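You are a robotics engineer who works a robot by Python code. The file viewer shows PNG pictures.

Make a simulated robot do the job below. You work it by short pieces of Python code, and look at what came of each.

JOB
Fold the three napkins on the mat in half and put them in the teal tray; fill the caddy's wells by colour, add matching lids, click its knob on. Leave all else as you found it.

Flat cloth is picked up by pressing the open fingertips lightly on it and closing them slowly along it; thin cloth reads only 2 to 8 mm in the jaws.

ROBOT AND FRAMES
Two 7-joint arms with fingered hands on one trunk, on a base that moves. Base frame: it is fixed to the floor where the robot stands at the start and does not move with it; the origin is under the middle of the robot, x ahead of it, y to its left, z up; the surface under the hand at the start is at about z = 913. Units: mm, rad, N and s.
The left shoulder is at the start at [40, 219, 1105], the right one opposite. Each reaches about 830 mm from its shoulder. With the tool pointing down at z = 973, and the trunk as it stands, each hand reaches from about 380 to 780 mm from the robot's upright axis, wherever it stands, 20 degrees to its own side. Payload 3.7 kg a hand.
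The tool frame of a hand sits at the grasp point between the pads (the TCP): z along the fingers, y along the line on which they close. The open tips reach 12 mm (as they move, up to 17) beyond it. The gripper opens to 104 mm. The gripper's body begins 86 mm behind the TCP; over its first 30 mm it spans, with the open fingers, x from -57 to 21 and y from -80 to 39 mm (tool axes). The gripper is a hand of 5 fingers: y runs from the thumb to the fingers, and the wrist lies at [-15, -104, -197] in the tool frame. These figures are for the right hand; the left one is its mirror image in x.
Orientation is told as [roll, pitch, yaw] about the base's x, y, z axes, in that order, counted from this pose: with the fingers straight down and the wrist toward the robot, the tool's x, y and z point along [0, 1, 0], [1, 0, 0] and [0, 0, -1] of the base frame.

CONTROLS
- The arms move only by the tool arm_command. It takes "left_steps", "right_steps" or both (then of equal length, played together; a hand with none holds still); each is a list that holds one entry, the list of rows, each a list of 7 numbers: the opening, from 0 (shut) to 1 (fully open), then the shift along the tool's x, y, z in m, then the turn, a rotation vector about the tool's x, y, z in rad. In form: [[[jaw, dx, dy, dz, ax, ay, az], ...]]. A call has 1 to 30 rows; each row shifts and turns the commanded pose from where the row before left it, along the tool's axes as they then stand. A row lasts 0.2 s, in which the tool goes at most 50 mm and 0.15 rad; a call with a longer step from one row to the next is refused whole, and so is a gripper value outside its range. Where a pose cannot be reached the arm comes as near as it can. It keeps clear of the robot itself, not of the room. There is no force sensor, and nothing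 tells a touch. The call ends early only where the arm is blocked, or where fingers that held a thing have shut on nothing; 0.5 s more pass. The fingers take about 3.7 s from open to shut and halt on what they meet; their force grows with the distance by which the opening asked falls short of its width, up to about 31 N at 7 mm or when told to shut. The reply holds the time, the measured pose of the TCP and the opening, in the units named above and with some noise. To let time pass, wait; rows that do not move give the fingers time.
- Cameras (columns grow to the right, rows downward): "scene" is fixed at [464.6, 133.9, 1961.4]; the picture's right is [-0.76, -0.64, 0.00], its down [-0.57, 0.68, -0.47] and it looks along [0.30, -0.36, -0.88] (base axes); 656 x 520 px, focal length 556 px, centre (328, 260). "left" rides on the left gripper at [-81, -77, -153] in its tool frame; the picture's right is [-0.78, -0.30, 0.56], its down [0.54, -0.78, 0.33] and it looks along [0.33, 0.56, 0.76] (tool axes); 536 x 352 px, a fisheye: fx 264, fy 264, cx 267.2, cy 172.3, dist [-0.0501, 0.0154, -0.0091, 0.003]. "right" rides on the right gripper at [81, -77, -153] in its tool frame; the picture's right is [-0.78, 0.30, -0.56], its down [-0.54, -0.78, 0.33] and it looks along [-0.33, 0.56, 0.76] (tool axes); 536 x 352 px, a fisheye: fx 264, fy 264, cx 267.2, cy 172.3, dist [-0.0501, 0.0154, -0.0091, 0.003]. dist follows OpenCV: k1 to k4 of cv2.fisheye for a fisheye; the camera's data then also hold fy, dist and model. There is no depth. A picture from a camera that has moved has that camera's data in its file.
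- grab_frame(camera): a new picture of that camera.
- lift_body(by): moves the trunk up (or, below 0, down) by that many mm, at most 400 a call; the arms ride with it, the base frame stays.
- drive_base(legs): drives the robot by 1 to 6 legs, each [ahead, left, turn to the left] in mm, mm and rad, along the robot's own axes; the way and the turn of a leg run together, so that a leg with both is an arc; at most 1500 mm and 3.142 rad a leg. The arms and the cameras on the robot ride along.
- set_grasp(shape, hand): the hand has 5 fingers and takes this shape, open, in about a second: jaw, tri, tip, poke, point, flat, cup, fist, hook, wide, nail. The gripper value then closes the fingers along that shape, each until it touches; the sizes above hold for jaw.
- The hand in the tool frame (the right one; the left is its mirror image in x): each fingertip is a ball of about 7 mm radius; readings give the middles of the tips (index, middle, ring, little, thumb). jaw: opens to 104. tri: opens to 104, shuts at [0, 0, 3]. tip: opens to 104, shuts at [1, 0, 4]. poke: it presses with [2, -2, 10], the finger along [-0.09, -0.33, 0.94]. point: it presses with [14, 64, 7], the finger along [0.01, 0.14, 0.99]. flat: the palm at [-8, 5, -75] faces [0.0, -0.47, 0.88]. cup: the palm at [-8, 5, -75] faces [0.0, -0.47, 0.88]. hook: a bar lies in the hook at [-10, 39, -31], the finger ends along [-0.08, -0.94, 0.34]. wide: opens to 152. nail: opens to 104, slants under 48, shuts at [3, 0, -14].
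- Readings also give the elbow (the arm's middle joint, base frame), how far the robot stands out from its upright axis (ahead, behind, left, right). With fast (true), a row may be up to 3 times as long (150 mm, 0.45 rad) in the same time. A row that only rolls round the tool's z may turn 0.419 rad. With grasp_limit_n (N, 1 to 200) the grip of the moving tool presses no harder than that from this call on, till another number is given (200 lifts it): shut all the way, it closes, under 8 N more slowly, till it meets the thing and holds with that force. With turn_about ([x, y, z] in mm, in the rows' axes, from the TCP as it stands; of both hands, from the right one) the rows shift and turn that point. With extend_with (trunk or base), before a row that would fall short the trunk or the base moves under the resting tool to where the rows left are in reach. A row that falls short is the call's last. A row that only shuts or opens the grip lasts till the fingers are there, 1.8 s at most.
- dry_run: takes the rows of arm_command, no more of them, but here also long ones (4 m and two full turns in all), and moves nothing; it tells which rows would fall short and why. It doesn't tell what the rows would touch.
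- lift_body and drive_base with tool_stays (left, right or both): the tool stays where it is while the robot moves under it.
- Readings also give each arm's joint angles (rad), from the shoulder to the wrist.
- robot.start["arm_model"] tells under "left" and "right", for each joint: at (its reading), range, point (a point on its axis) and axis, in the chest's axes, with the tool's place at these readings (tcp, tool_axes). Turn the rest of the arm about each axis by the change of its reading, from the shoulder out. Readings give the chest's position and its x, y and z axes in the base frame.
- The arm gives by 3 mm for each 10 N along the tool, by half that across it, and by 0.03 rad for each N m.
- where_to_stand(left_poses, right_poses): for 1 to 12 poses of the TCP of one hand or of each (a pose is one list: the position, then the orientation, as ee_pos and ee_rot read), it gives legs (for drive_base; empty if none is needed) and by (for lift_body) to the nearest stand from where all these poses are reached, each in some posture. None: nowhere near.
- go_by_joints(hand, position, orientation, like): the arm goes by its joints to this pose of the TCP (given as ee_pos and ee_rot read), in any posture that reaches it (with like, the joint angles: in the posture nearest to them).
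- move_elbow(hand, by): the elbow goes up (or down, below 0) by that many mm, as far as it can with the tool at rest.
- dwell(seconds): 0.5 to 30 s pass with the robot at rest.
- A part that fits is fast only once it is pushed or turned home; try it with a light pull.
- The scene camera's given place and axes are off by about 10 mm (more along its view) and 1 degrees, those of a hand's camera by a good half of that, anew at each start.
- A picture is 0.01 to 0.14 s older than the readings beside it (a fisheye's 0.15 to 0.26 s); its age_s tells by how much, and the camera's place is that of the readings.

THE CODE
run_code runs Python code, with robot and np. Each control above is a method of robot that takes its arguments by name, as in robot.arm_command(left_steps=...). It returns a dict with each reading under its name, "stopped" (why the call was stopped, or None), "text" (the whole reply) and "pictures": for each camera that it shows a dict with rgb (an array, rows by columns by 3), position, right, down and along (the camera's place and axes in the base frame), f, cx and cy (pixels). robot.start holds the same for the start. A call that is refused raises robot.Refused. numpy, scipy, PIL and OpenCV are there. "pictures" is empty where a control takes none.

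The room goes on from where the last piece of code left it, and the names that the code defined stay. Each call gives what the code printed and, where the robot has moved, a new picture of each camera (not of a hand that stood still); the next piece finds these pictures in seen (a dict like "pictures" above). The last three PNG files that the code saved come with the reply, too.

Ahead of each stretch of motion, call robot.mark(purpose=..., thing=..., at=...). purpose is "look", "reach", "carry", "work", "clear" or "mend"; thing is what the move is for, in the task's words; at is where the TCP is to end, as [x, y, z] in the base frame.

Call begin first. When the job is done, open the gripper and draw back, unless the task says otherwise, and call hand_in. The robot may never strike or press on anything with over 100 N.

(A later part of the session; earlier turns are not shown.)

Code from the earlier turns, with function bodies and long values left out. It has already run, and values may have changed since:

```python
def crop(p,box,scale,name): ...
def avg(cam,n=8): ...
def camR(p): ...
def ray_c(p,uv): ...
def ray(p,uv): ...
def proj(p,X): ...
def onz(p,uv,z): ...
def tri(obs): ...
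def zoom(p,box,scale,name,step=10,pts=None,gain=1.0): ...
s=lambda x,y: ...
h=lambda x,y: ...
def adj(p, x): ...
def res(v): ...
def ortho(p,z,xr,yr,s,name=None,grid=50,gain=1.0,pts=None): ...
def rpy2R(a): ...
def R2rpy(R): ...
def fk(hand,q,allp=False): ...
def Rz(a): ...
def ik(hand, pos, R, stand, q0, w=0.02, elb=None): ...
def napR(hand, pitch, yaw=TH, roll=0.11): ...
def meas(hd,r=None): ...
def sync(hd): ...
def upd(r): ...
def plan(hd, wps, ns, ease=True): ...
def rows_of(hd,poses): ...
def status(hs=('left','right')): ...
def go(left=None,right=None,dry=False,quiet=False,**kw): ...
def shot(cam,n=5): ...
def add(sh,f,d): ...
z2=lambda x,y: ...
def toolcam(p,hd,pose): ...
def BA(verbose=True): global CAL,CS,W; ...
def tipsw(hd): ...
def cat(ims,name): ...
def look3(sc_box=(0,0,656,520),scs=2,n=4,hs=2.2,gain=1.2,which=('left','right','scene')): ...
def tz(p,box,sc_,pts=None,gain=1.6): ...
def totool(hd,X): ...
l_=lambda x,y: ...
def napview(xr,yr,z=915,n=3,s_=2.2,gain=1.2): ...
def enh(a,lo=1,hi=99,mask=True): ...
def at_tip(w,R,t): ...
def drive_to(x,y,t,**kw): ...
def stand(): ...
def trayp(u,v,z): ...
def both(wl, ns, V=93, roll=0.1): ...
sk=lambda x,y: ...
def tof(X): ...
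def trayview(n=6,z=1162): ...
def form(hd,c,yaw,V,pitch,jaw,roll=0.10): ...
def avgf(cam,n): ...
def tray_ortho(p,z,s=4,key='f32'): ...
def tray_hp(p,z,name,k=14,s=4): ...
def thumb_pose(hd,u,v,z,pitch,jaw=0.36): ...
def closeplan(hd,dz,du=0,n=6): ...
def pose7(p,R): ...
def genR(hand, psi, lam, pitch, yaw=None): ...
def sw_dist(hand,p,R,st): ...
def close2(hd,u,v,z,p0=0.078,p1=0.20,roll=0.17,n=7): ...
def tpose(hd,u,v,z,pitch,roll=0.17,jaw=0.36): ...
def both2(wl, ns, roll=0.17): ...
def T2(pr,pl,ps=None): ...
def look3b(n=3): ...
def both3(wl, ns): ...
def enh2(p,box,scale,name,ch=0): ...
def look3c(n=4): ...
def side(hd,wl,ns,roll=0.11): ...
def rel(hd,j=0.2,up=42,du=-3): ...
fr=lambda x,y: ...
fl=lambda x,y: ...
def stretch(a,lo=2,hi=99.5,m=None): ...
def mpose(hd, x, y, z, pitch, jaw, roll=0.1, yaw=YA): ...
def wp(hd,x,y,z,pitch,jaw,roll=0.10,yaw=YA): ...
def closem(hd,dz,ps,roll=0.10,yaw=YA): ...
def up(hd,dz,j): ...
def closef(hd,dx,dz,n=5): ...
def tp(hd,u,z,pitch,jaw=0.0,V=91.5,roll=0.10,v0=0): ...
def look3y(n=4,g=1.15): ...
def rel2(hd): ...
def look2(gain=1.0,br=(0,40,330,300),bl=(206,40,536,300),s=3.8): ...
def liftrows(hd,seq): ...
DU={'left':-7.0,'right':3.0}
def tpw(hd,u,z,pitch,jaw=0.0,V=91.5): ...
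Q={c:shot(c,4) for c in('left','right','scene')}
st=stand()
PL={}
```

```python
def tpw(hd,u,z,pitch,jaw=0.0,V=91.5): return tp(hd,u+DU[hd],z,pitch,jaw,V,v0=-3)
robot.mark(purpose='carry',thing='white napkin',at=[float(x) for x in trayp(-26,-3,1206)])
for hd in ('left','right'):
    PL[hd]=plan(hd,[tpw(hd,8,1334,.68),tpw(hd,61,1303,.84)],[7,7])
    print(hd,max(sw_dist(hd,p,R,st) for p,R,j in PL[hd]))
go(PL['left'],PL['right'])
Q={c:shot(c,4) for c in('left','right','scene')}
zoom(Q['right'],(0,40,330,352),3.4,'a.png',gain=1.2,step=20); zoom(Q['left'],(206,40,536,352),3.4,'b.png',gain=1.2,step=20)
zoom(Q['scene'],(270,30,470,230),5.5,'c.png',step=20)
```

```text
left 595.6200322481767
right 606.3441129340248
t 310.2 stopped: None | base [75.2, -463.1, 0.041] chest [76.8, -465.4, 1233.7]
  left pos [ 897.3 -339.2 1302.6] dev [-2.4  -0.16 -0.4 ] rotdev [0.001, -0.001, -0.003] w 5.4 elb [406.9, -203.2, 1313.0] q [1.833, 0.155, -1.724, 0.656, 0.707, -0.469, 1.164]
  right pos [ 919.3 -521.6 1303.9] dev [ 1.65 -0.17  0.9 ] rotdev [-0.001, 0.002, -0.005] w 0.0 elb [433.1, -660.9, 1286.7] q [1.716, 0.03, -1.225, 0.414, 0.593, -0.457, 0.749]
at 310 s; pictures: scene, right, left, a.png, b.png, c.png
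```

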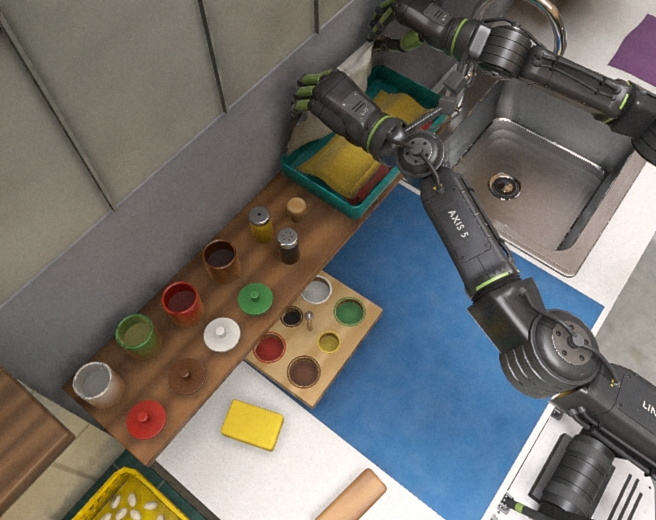

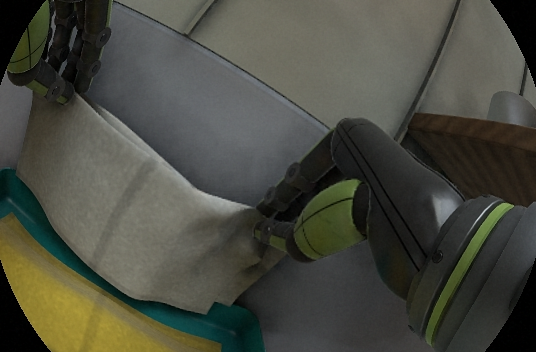

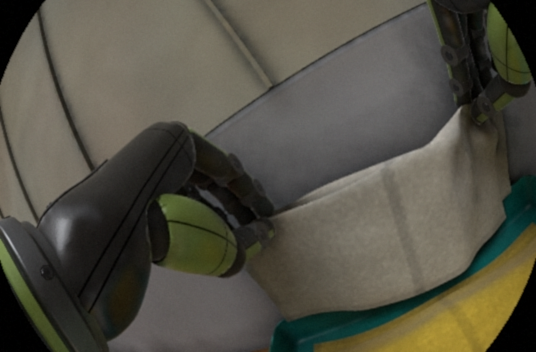

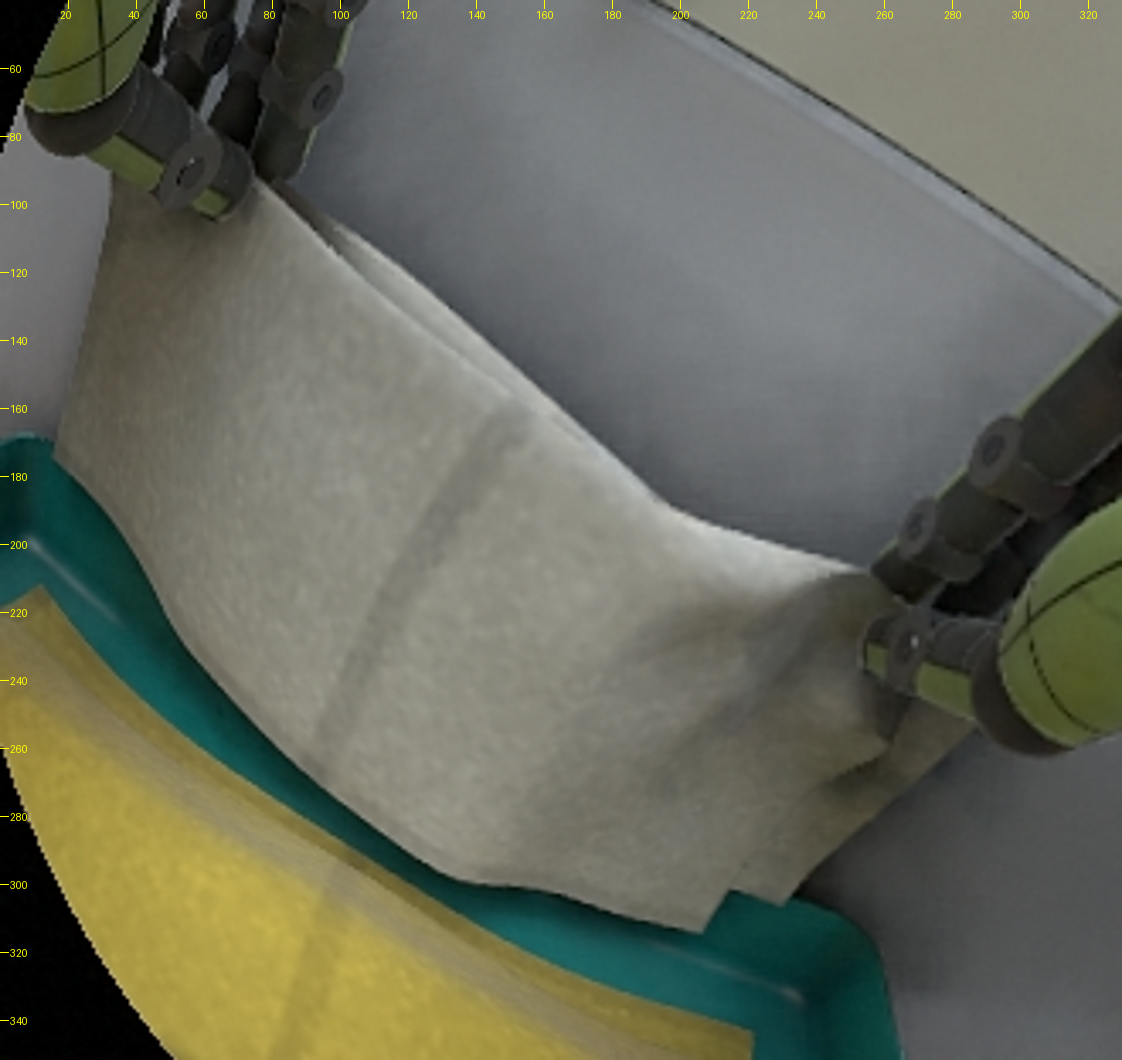

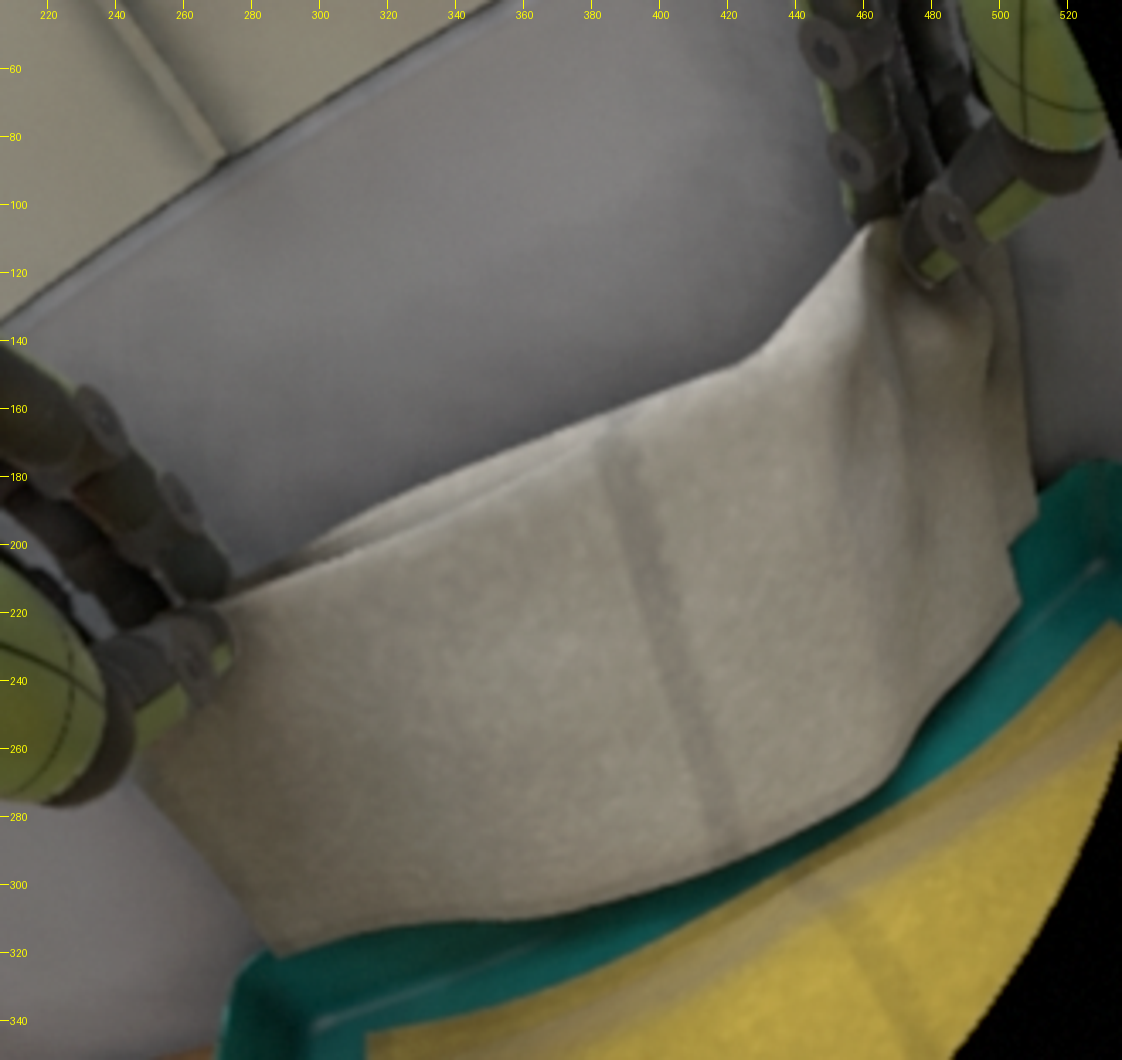

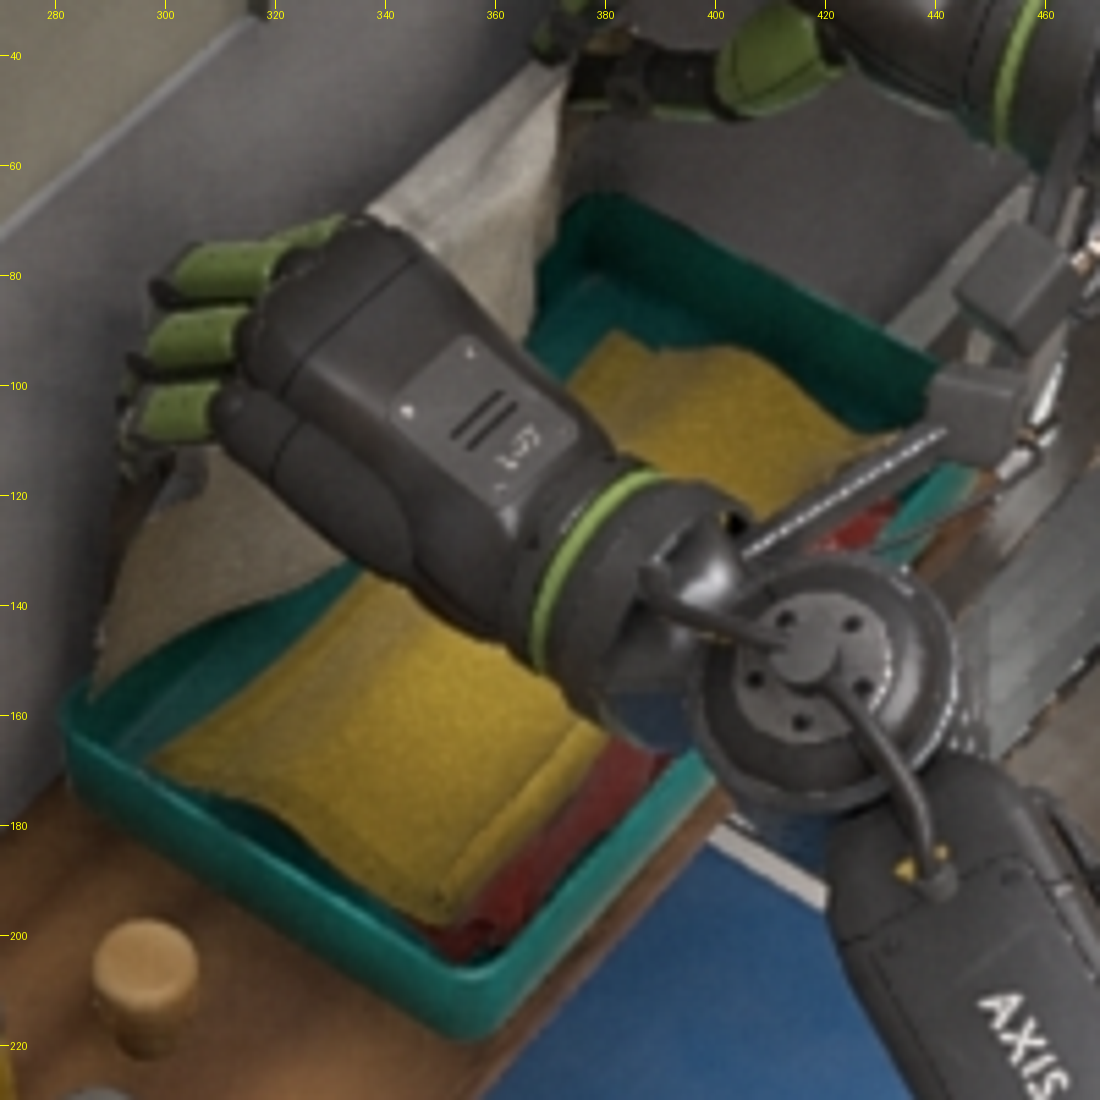

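```python
for nm,a,b,c in [('NL',(15.5,174),(289,321),(286,158)),('NR',(206,314),(506,217),None),('FR',(230,305.5),(511,192),None),('mid',(93,269),(421,292),None),('crest near',(151,158),(386,166),None)]:
    X=T2(a,b,c); print(nm,np.round(tof(X[0]),1),np.round(X[1],1).tolist())
```

```text
NL [  79.4  136.1 1193.5] [[-2.2, 2.3], [-0.4, -1.3], [-0.5, -1.1]]
NR [  76.7 -104.4 1174.2] [[-1.0, 1.8], [-0.7, -2.0]]
FR [  84.2 -122.7 1190.3] [[-1.3, 2.1], [-0.9, -2.5]]
mid [  55.     9.9 1180.6] [[-1.3, 1.9], [-0.6, -2.3]]
crest near [  44.5   -1.9 1300. ] [[-1.0, 1.5], [-0.8, -1.6]]
at 310 s; pictures: none, as the robot has not moved
```

```python
for hd in ('left','right'):
    PL[hd]=plan(hd,[tpw(hd,53,1298,.78),tpw(hd,52,1281,.74),tpw(hd,45,1267,.69),tpw(hd,26,1249,.57),tpw(hd,-1,1225,.42),tpw(hd,-22,1207,.28)],[2,4,3,3,3,4])
    print(hd,max(sw_dist(hd,p,R,st) for p,R,j in PL[hd]))
go(PL['left'],PL['right'])
Q=look3y(g=1.0)
```

```text
left 594.0681819880627
right 604.7742747634555
t 315.1 stopped: None | base [75.2, -463.1, 0.041] chest [76.6, -465.3, 1235.1]
  left pos [ 815.2 -343.8 1206.4] dev [-1.58 -1.16 -0.6 ] rotdev [0.0, -0.008, -0.001] w 5.4 elb [400.0, -173.0, 1318.9] q [1.847, 0.251, -1.67, 0.873, 1.26, -0.922, 0.792]
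  right pos [ 834.3 -525.3 1207.2] dev [-0.43 -0.26  0.2 ] rotdev [-0.001, 0.003, -0.002] w 0.0 elb [433.8, -705.0, 1276.0] q [1.676, 0.168, -1.196, 0.737, 0.935, -1.065, 0.606]
at 315 s; pictures: scene, right, left, a.png, b.png, c.png
```

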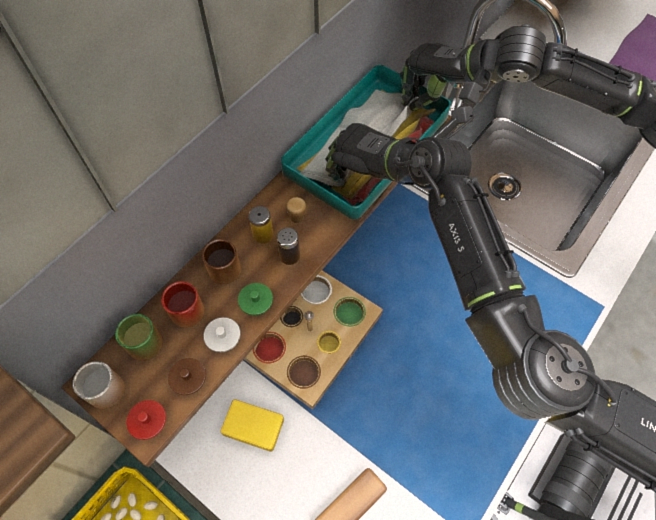

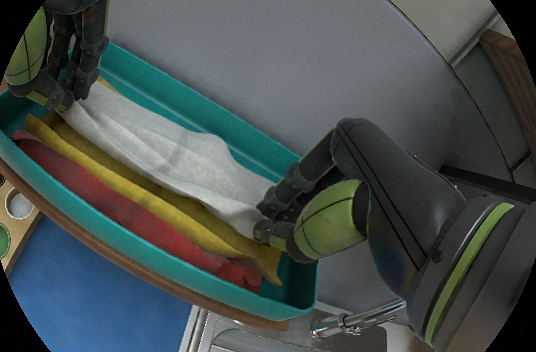

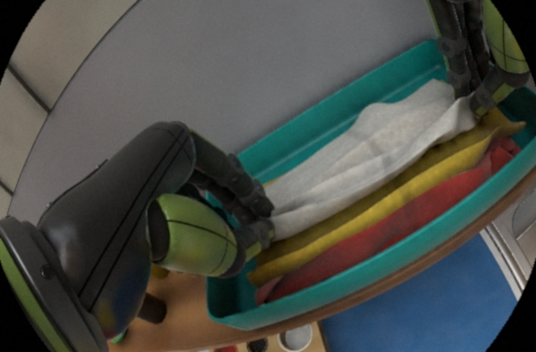

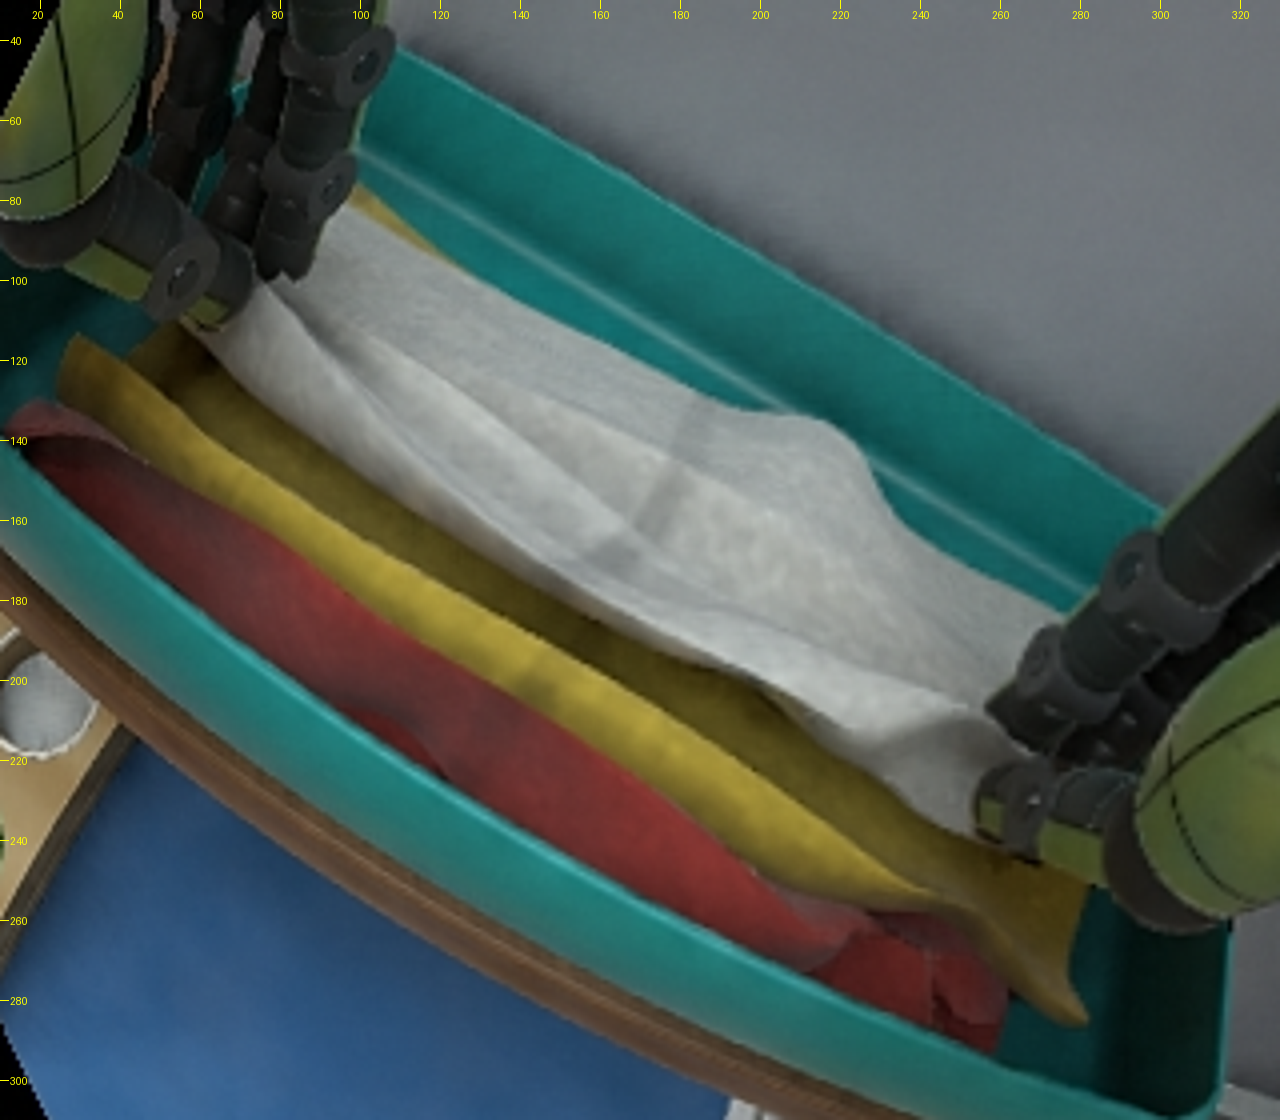

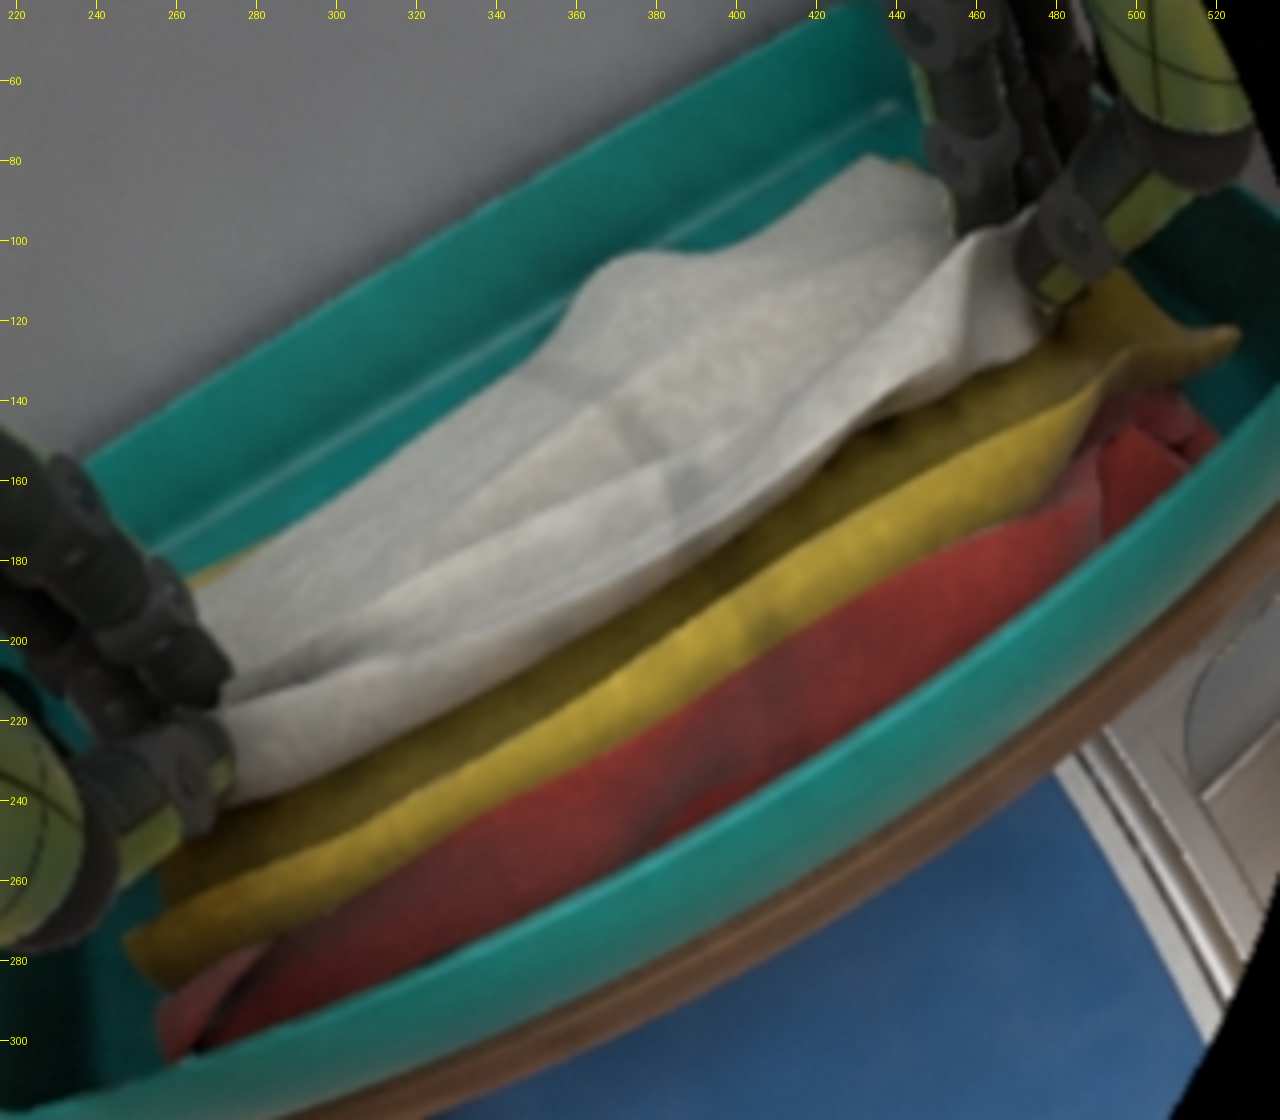

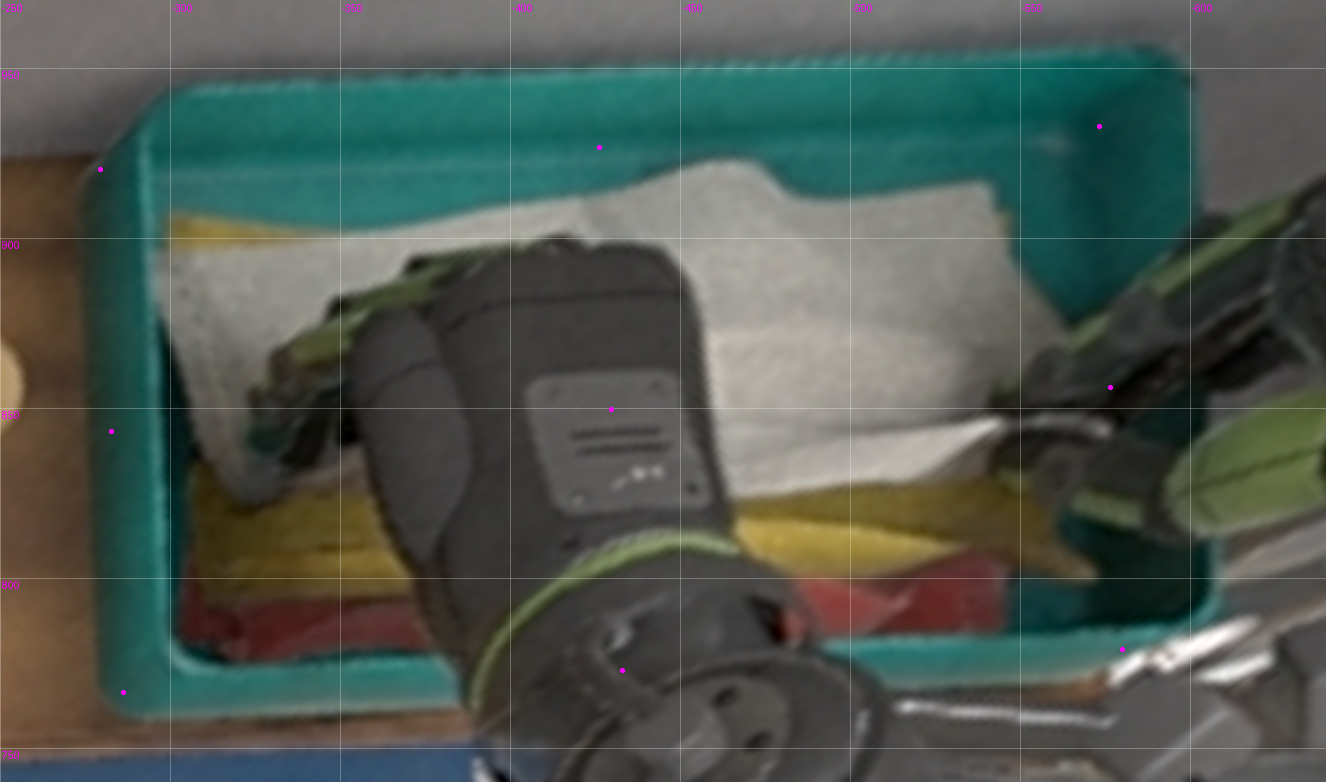

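```python
Q={c:shot(c,8) for c in('left','right','scene')}
zoom(Q['right'],(80,60,290,220),6.2,'a.png',gain=1.6,step=10); zoom(Q['left'],(320,60,490,190),7.5,'b.png',gain=1.6,step=10)
zoom(Q['scene'],(280,60,450,220),7,'c.png',gain=1.3,step=10)
```

```text
at 315 s; pictures: a.png, b.png, c.png
```

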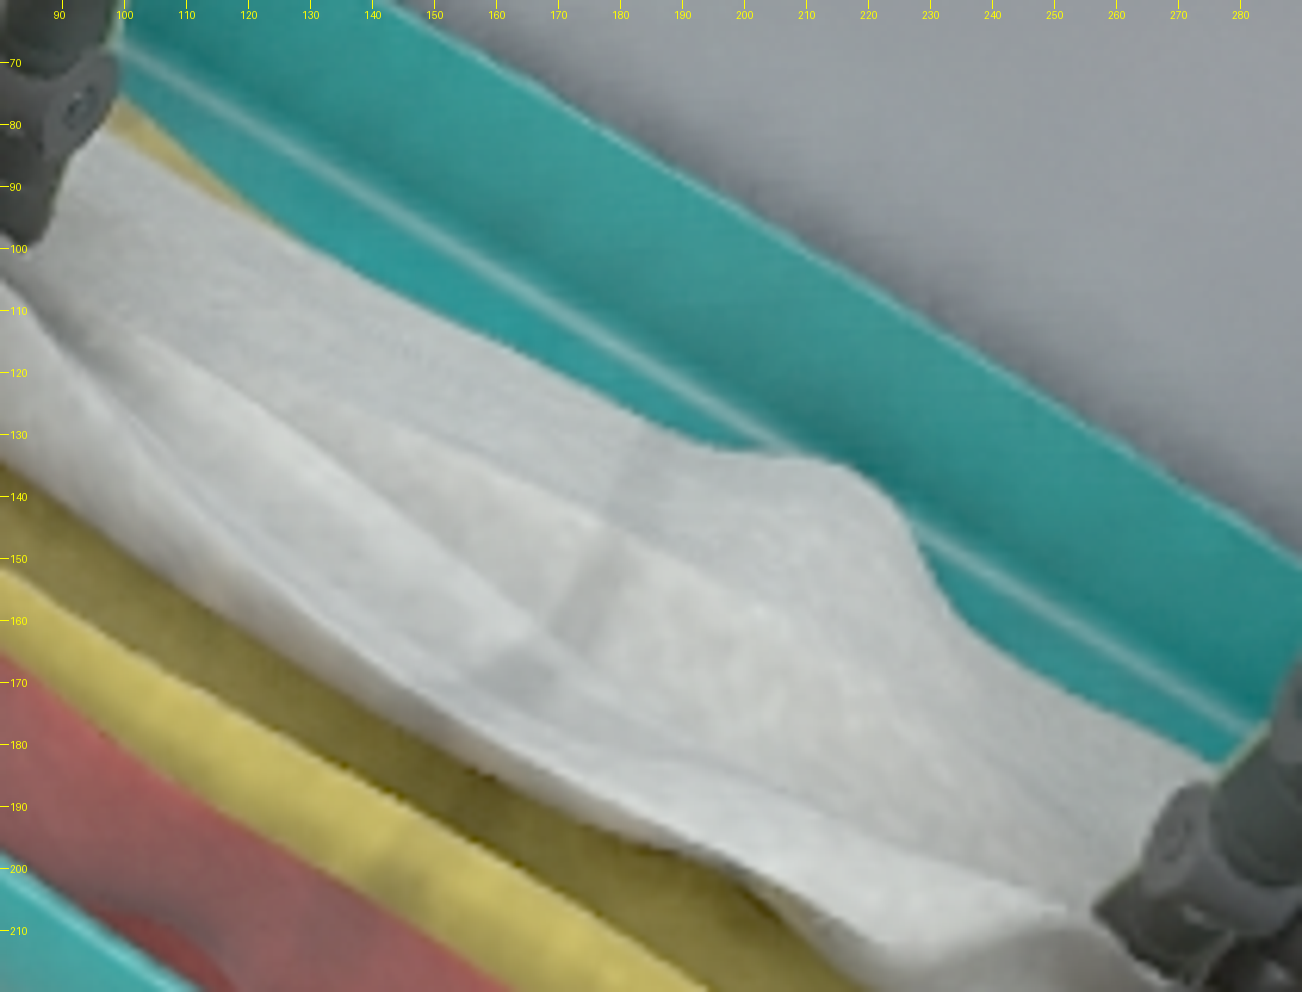

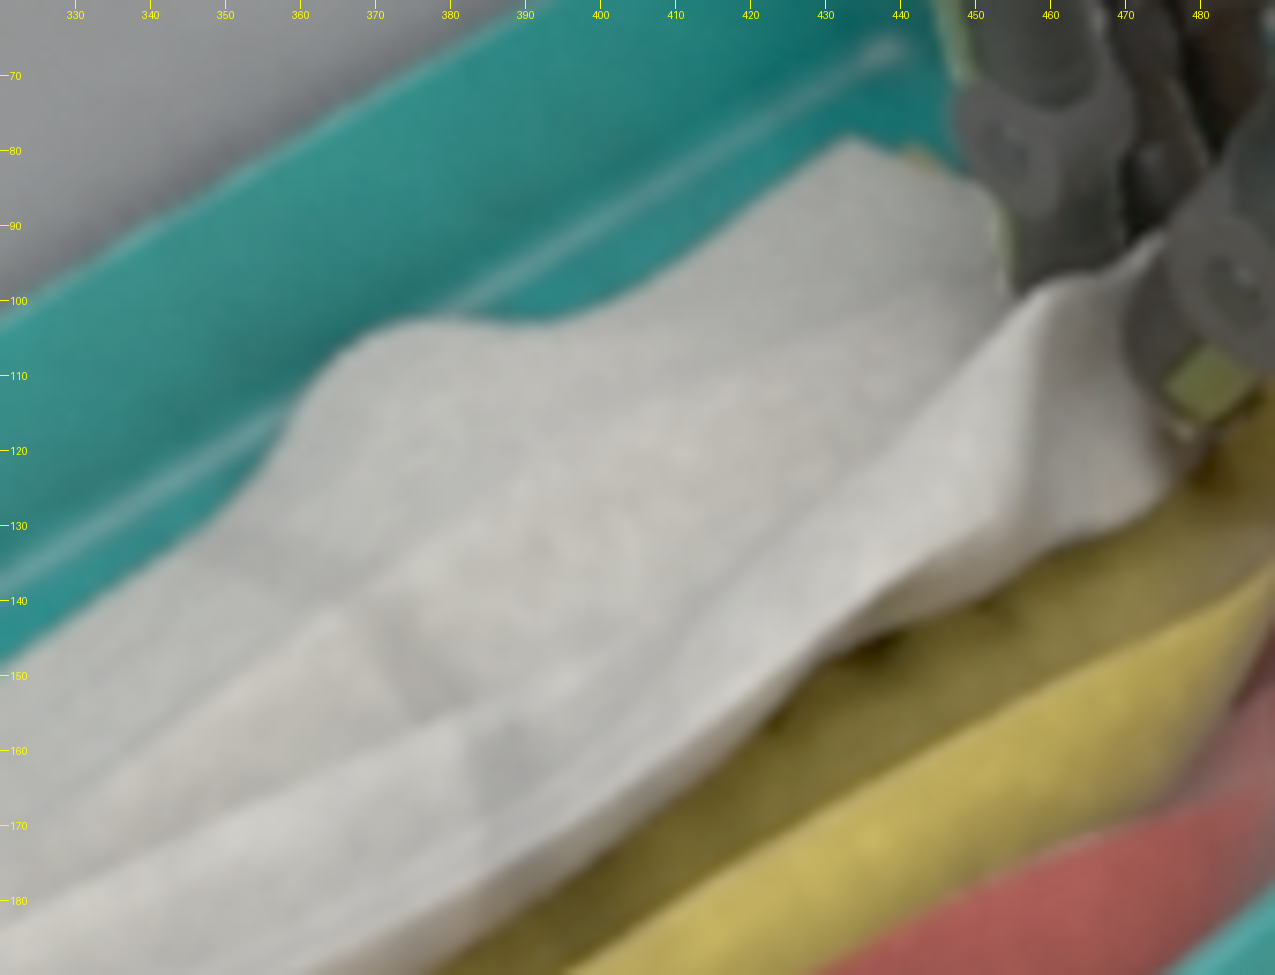

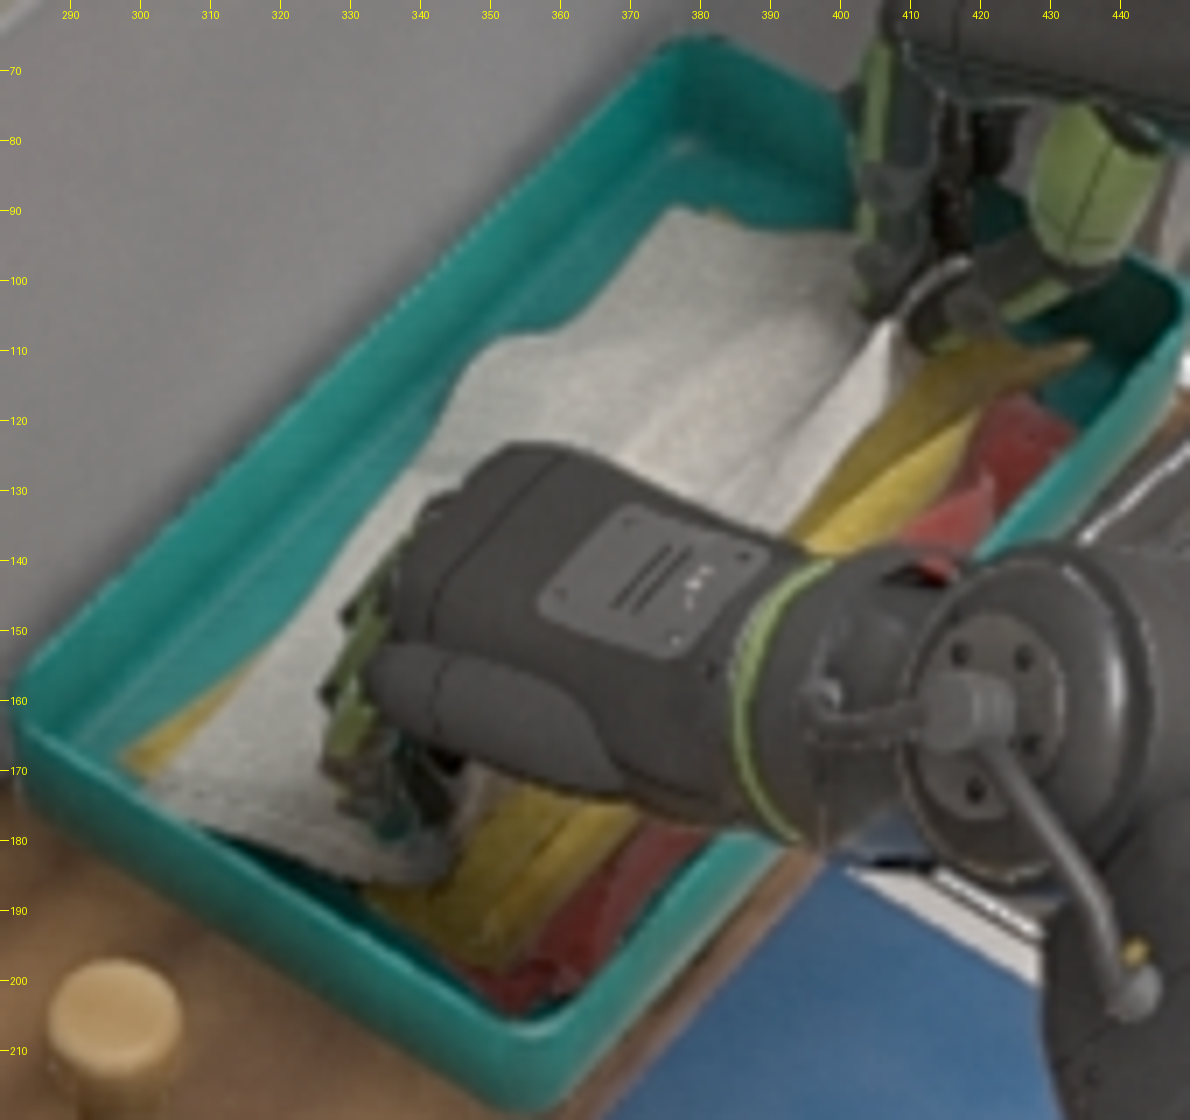

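```python
for nm,a,b,c in [('crease',(163,169),(387,161),None),('far crest',(171,163),(381,154),None),('step',(179,146),(370,139),None),('edge',(186,130),(348,131),(340,126.5)),('edge2',(186,130),(348,131),None),('bump',(217,136),(372,103),(349,109)),('belly',(148,182),(387,180),None)]:
    X=T2(a,b,c); print(nm,np.round(tof(X[0]),1),np.round(X[1],1).tolist())
X=tri([(Q['left'],(433,78)),(Q['scene'],(376.5,89.5))]); print('corner R',np.round(tof(X[0]),1),X[1])
def enh(p,box,s,name,lo,hi,step=10):
    im=np.asarray(p['rgb'],float).mean(2)
    g=np.clip((im-lo)/(hi-lo),0,1)*255
    q=dict(p); q['rgb']=np.repeat(g[:,:,None],3,2).astype(np.uint8); zoom(q,box,s,name,step=step)
print(Q['right']['rgb'][150,200],Q['left']['rgb'][130,380],Q['scene']['rgb'][115,360])
```

```text
crease [ -18.5   -9.4 1187.6] [[-0.6, 1.1], [-0.7, -1.1]]
far crest [   0.2  -11.1 1177.2] [[-0.6, 1.1], [-0.7, -1.1]]
step [  12.3   -9.7 1186.5] [[-0.8, 1.5], [-0.9, -1.5]]
edge [  65.6   -2.2 1159.9] [[-1.5, 1.0], [-0.1, -0.1], [-0.2, -1.0]]
edge2 [  70.3   -2.6 1157.1] [[-0.4, 0.8], [-0.5, -0.7]]
bump [  69.5  -36.5 1172.5] [[1.1, 1.5], [-2.4, 0.5], [0.4, -0.2]]
belly [ -24.9   -3.2 1174.5] [[0.2, -0.5], [0.3, 0.5]]
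corner R [  63.7 -118.2 1161.8] [array([-0.2,  0.5]), array([ 0.1, -0.3])]
[158 165 165] [166 164 157] [154 150 143]
at 315 s; pictures: none, as the robot has not moved
```

```python
enh(Q['right'],(80,70,290,220),6.2,'a.png',125,195); enh(Q['left'],(250,60,490,230),5.4,'b.png',125,195); enh(Q['scene'],(290,80,430,200),8,'c.png',110,190)
```

```text
at 315 s; pictures: a.png, b.png, c.png
```

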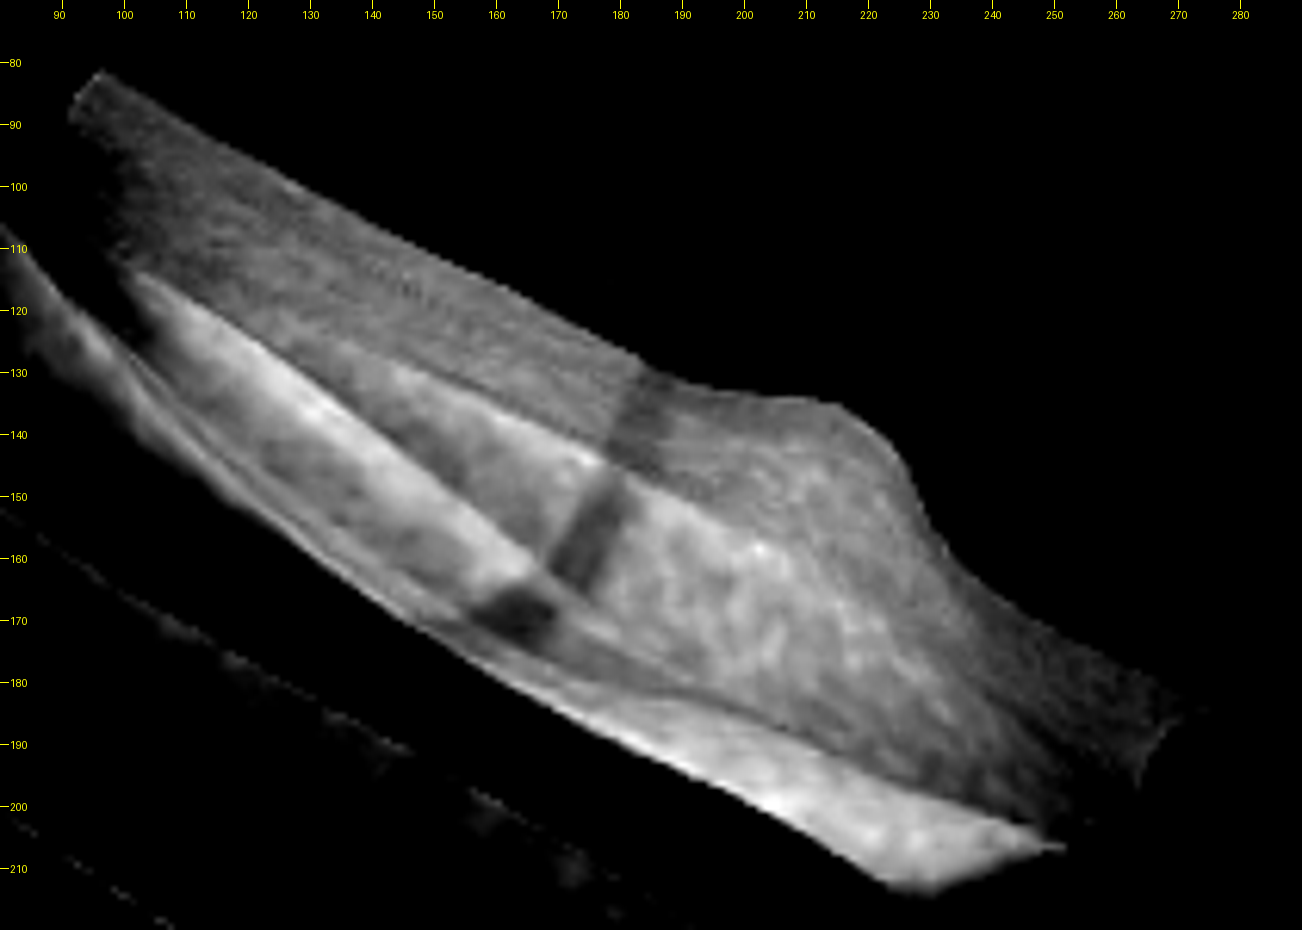

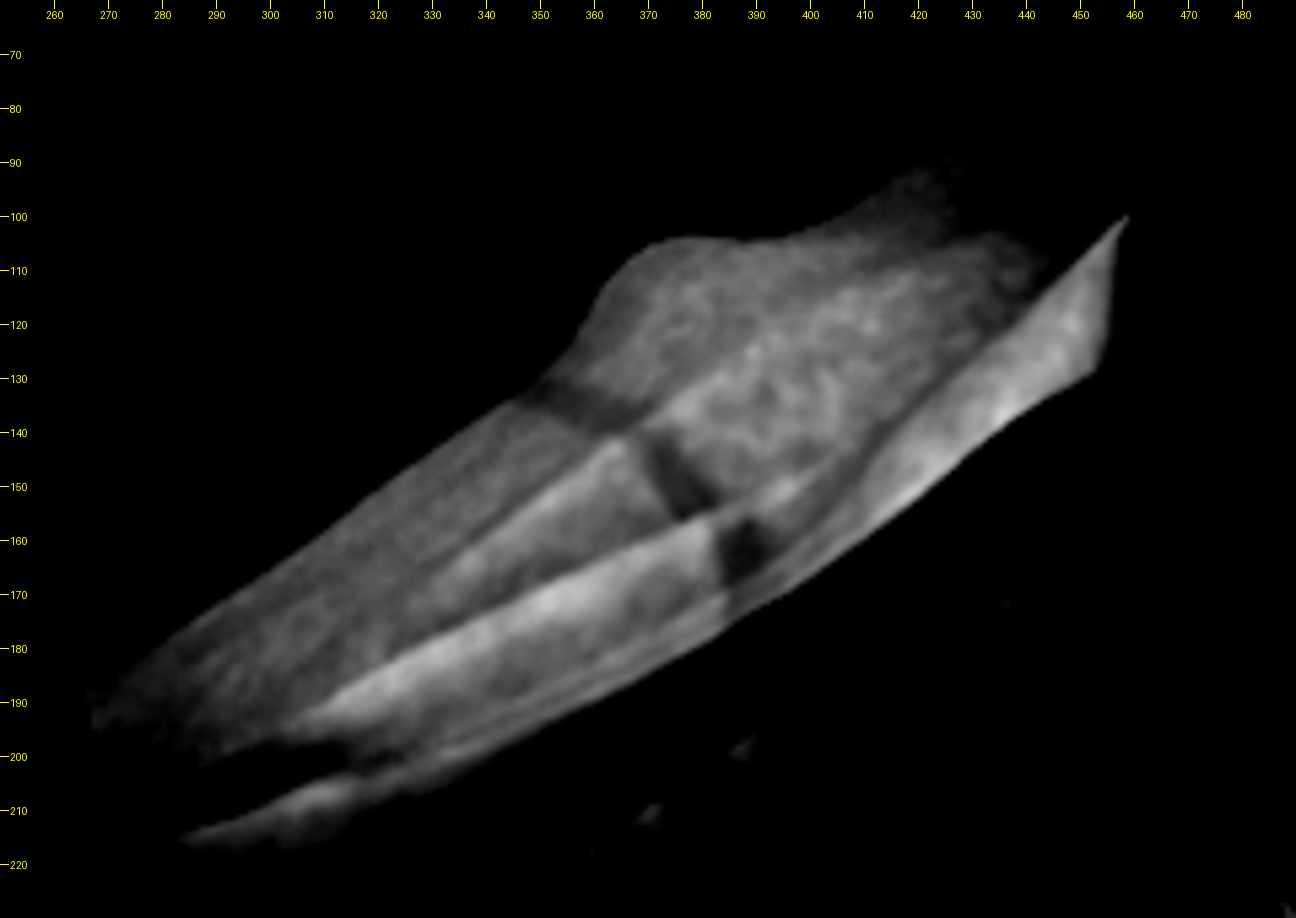

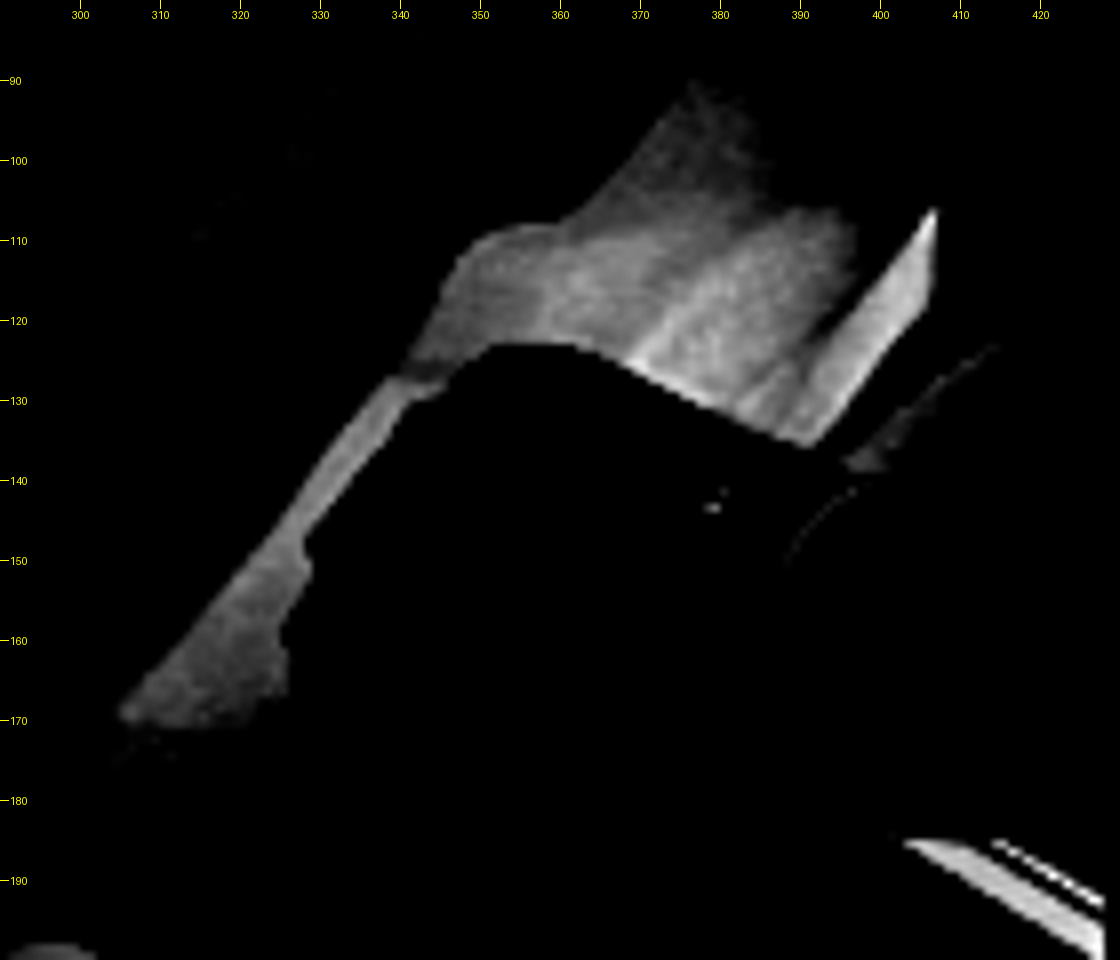

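```python
robot.mark(purpose='carry',thing='white napkin',at=[float(x) for x in trayp(-44,-3,1205)])
go(*[plan(hd,[tpw(hd,-42,1205,.24,V=93)],[5]) for hd in('left','right')])
Q=look3y(n=6,g=1.15)
```

```text
t 316.7 stopped: None | base [75.2, -463.1, 0.041] chest [76.4, -465.6, 1234.3]
  left pos [ 795.  -342.6 1204.1] dev [-1.73 -0.58 -0.9 ] rotdev [-0.003, -0.009, -0.0] w 5.4 elb [394.0, -159.1, 1328.0] q [1.885, 0.3, -1.717, 0.977, 1.302, -0.955, 0.843]
  right pos [ 814.7 -528.2 1205.2] dev [-0.11 -0.79  0.2 ] rotdev [-0.002, 0.001, -0.004] w 0.0 elb [432.8, -723.2, 1276.0] q [1.681, 0.225, -1.227, 0.855, 0.965, -1.134, 0.663]
at 317 s; pictures: scene, right, left, a.png, b.png, c.png
```

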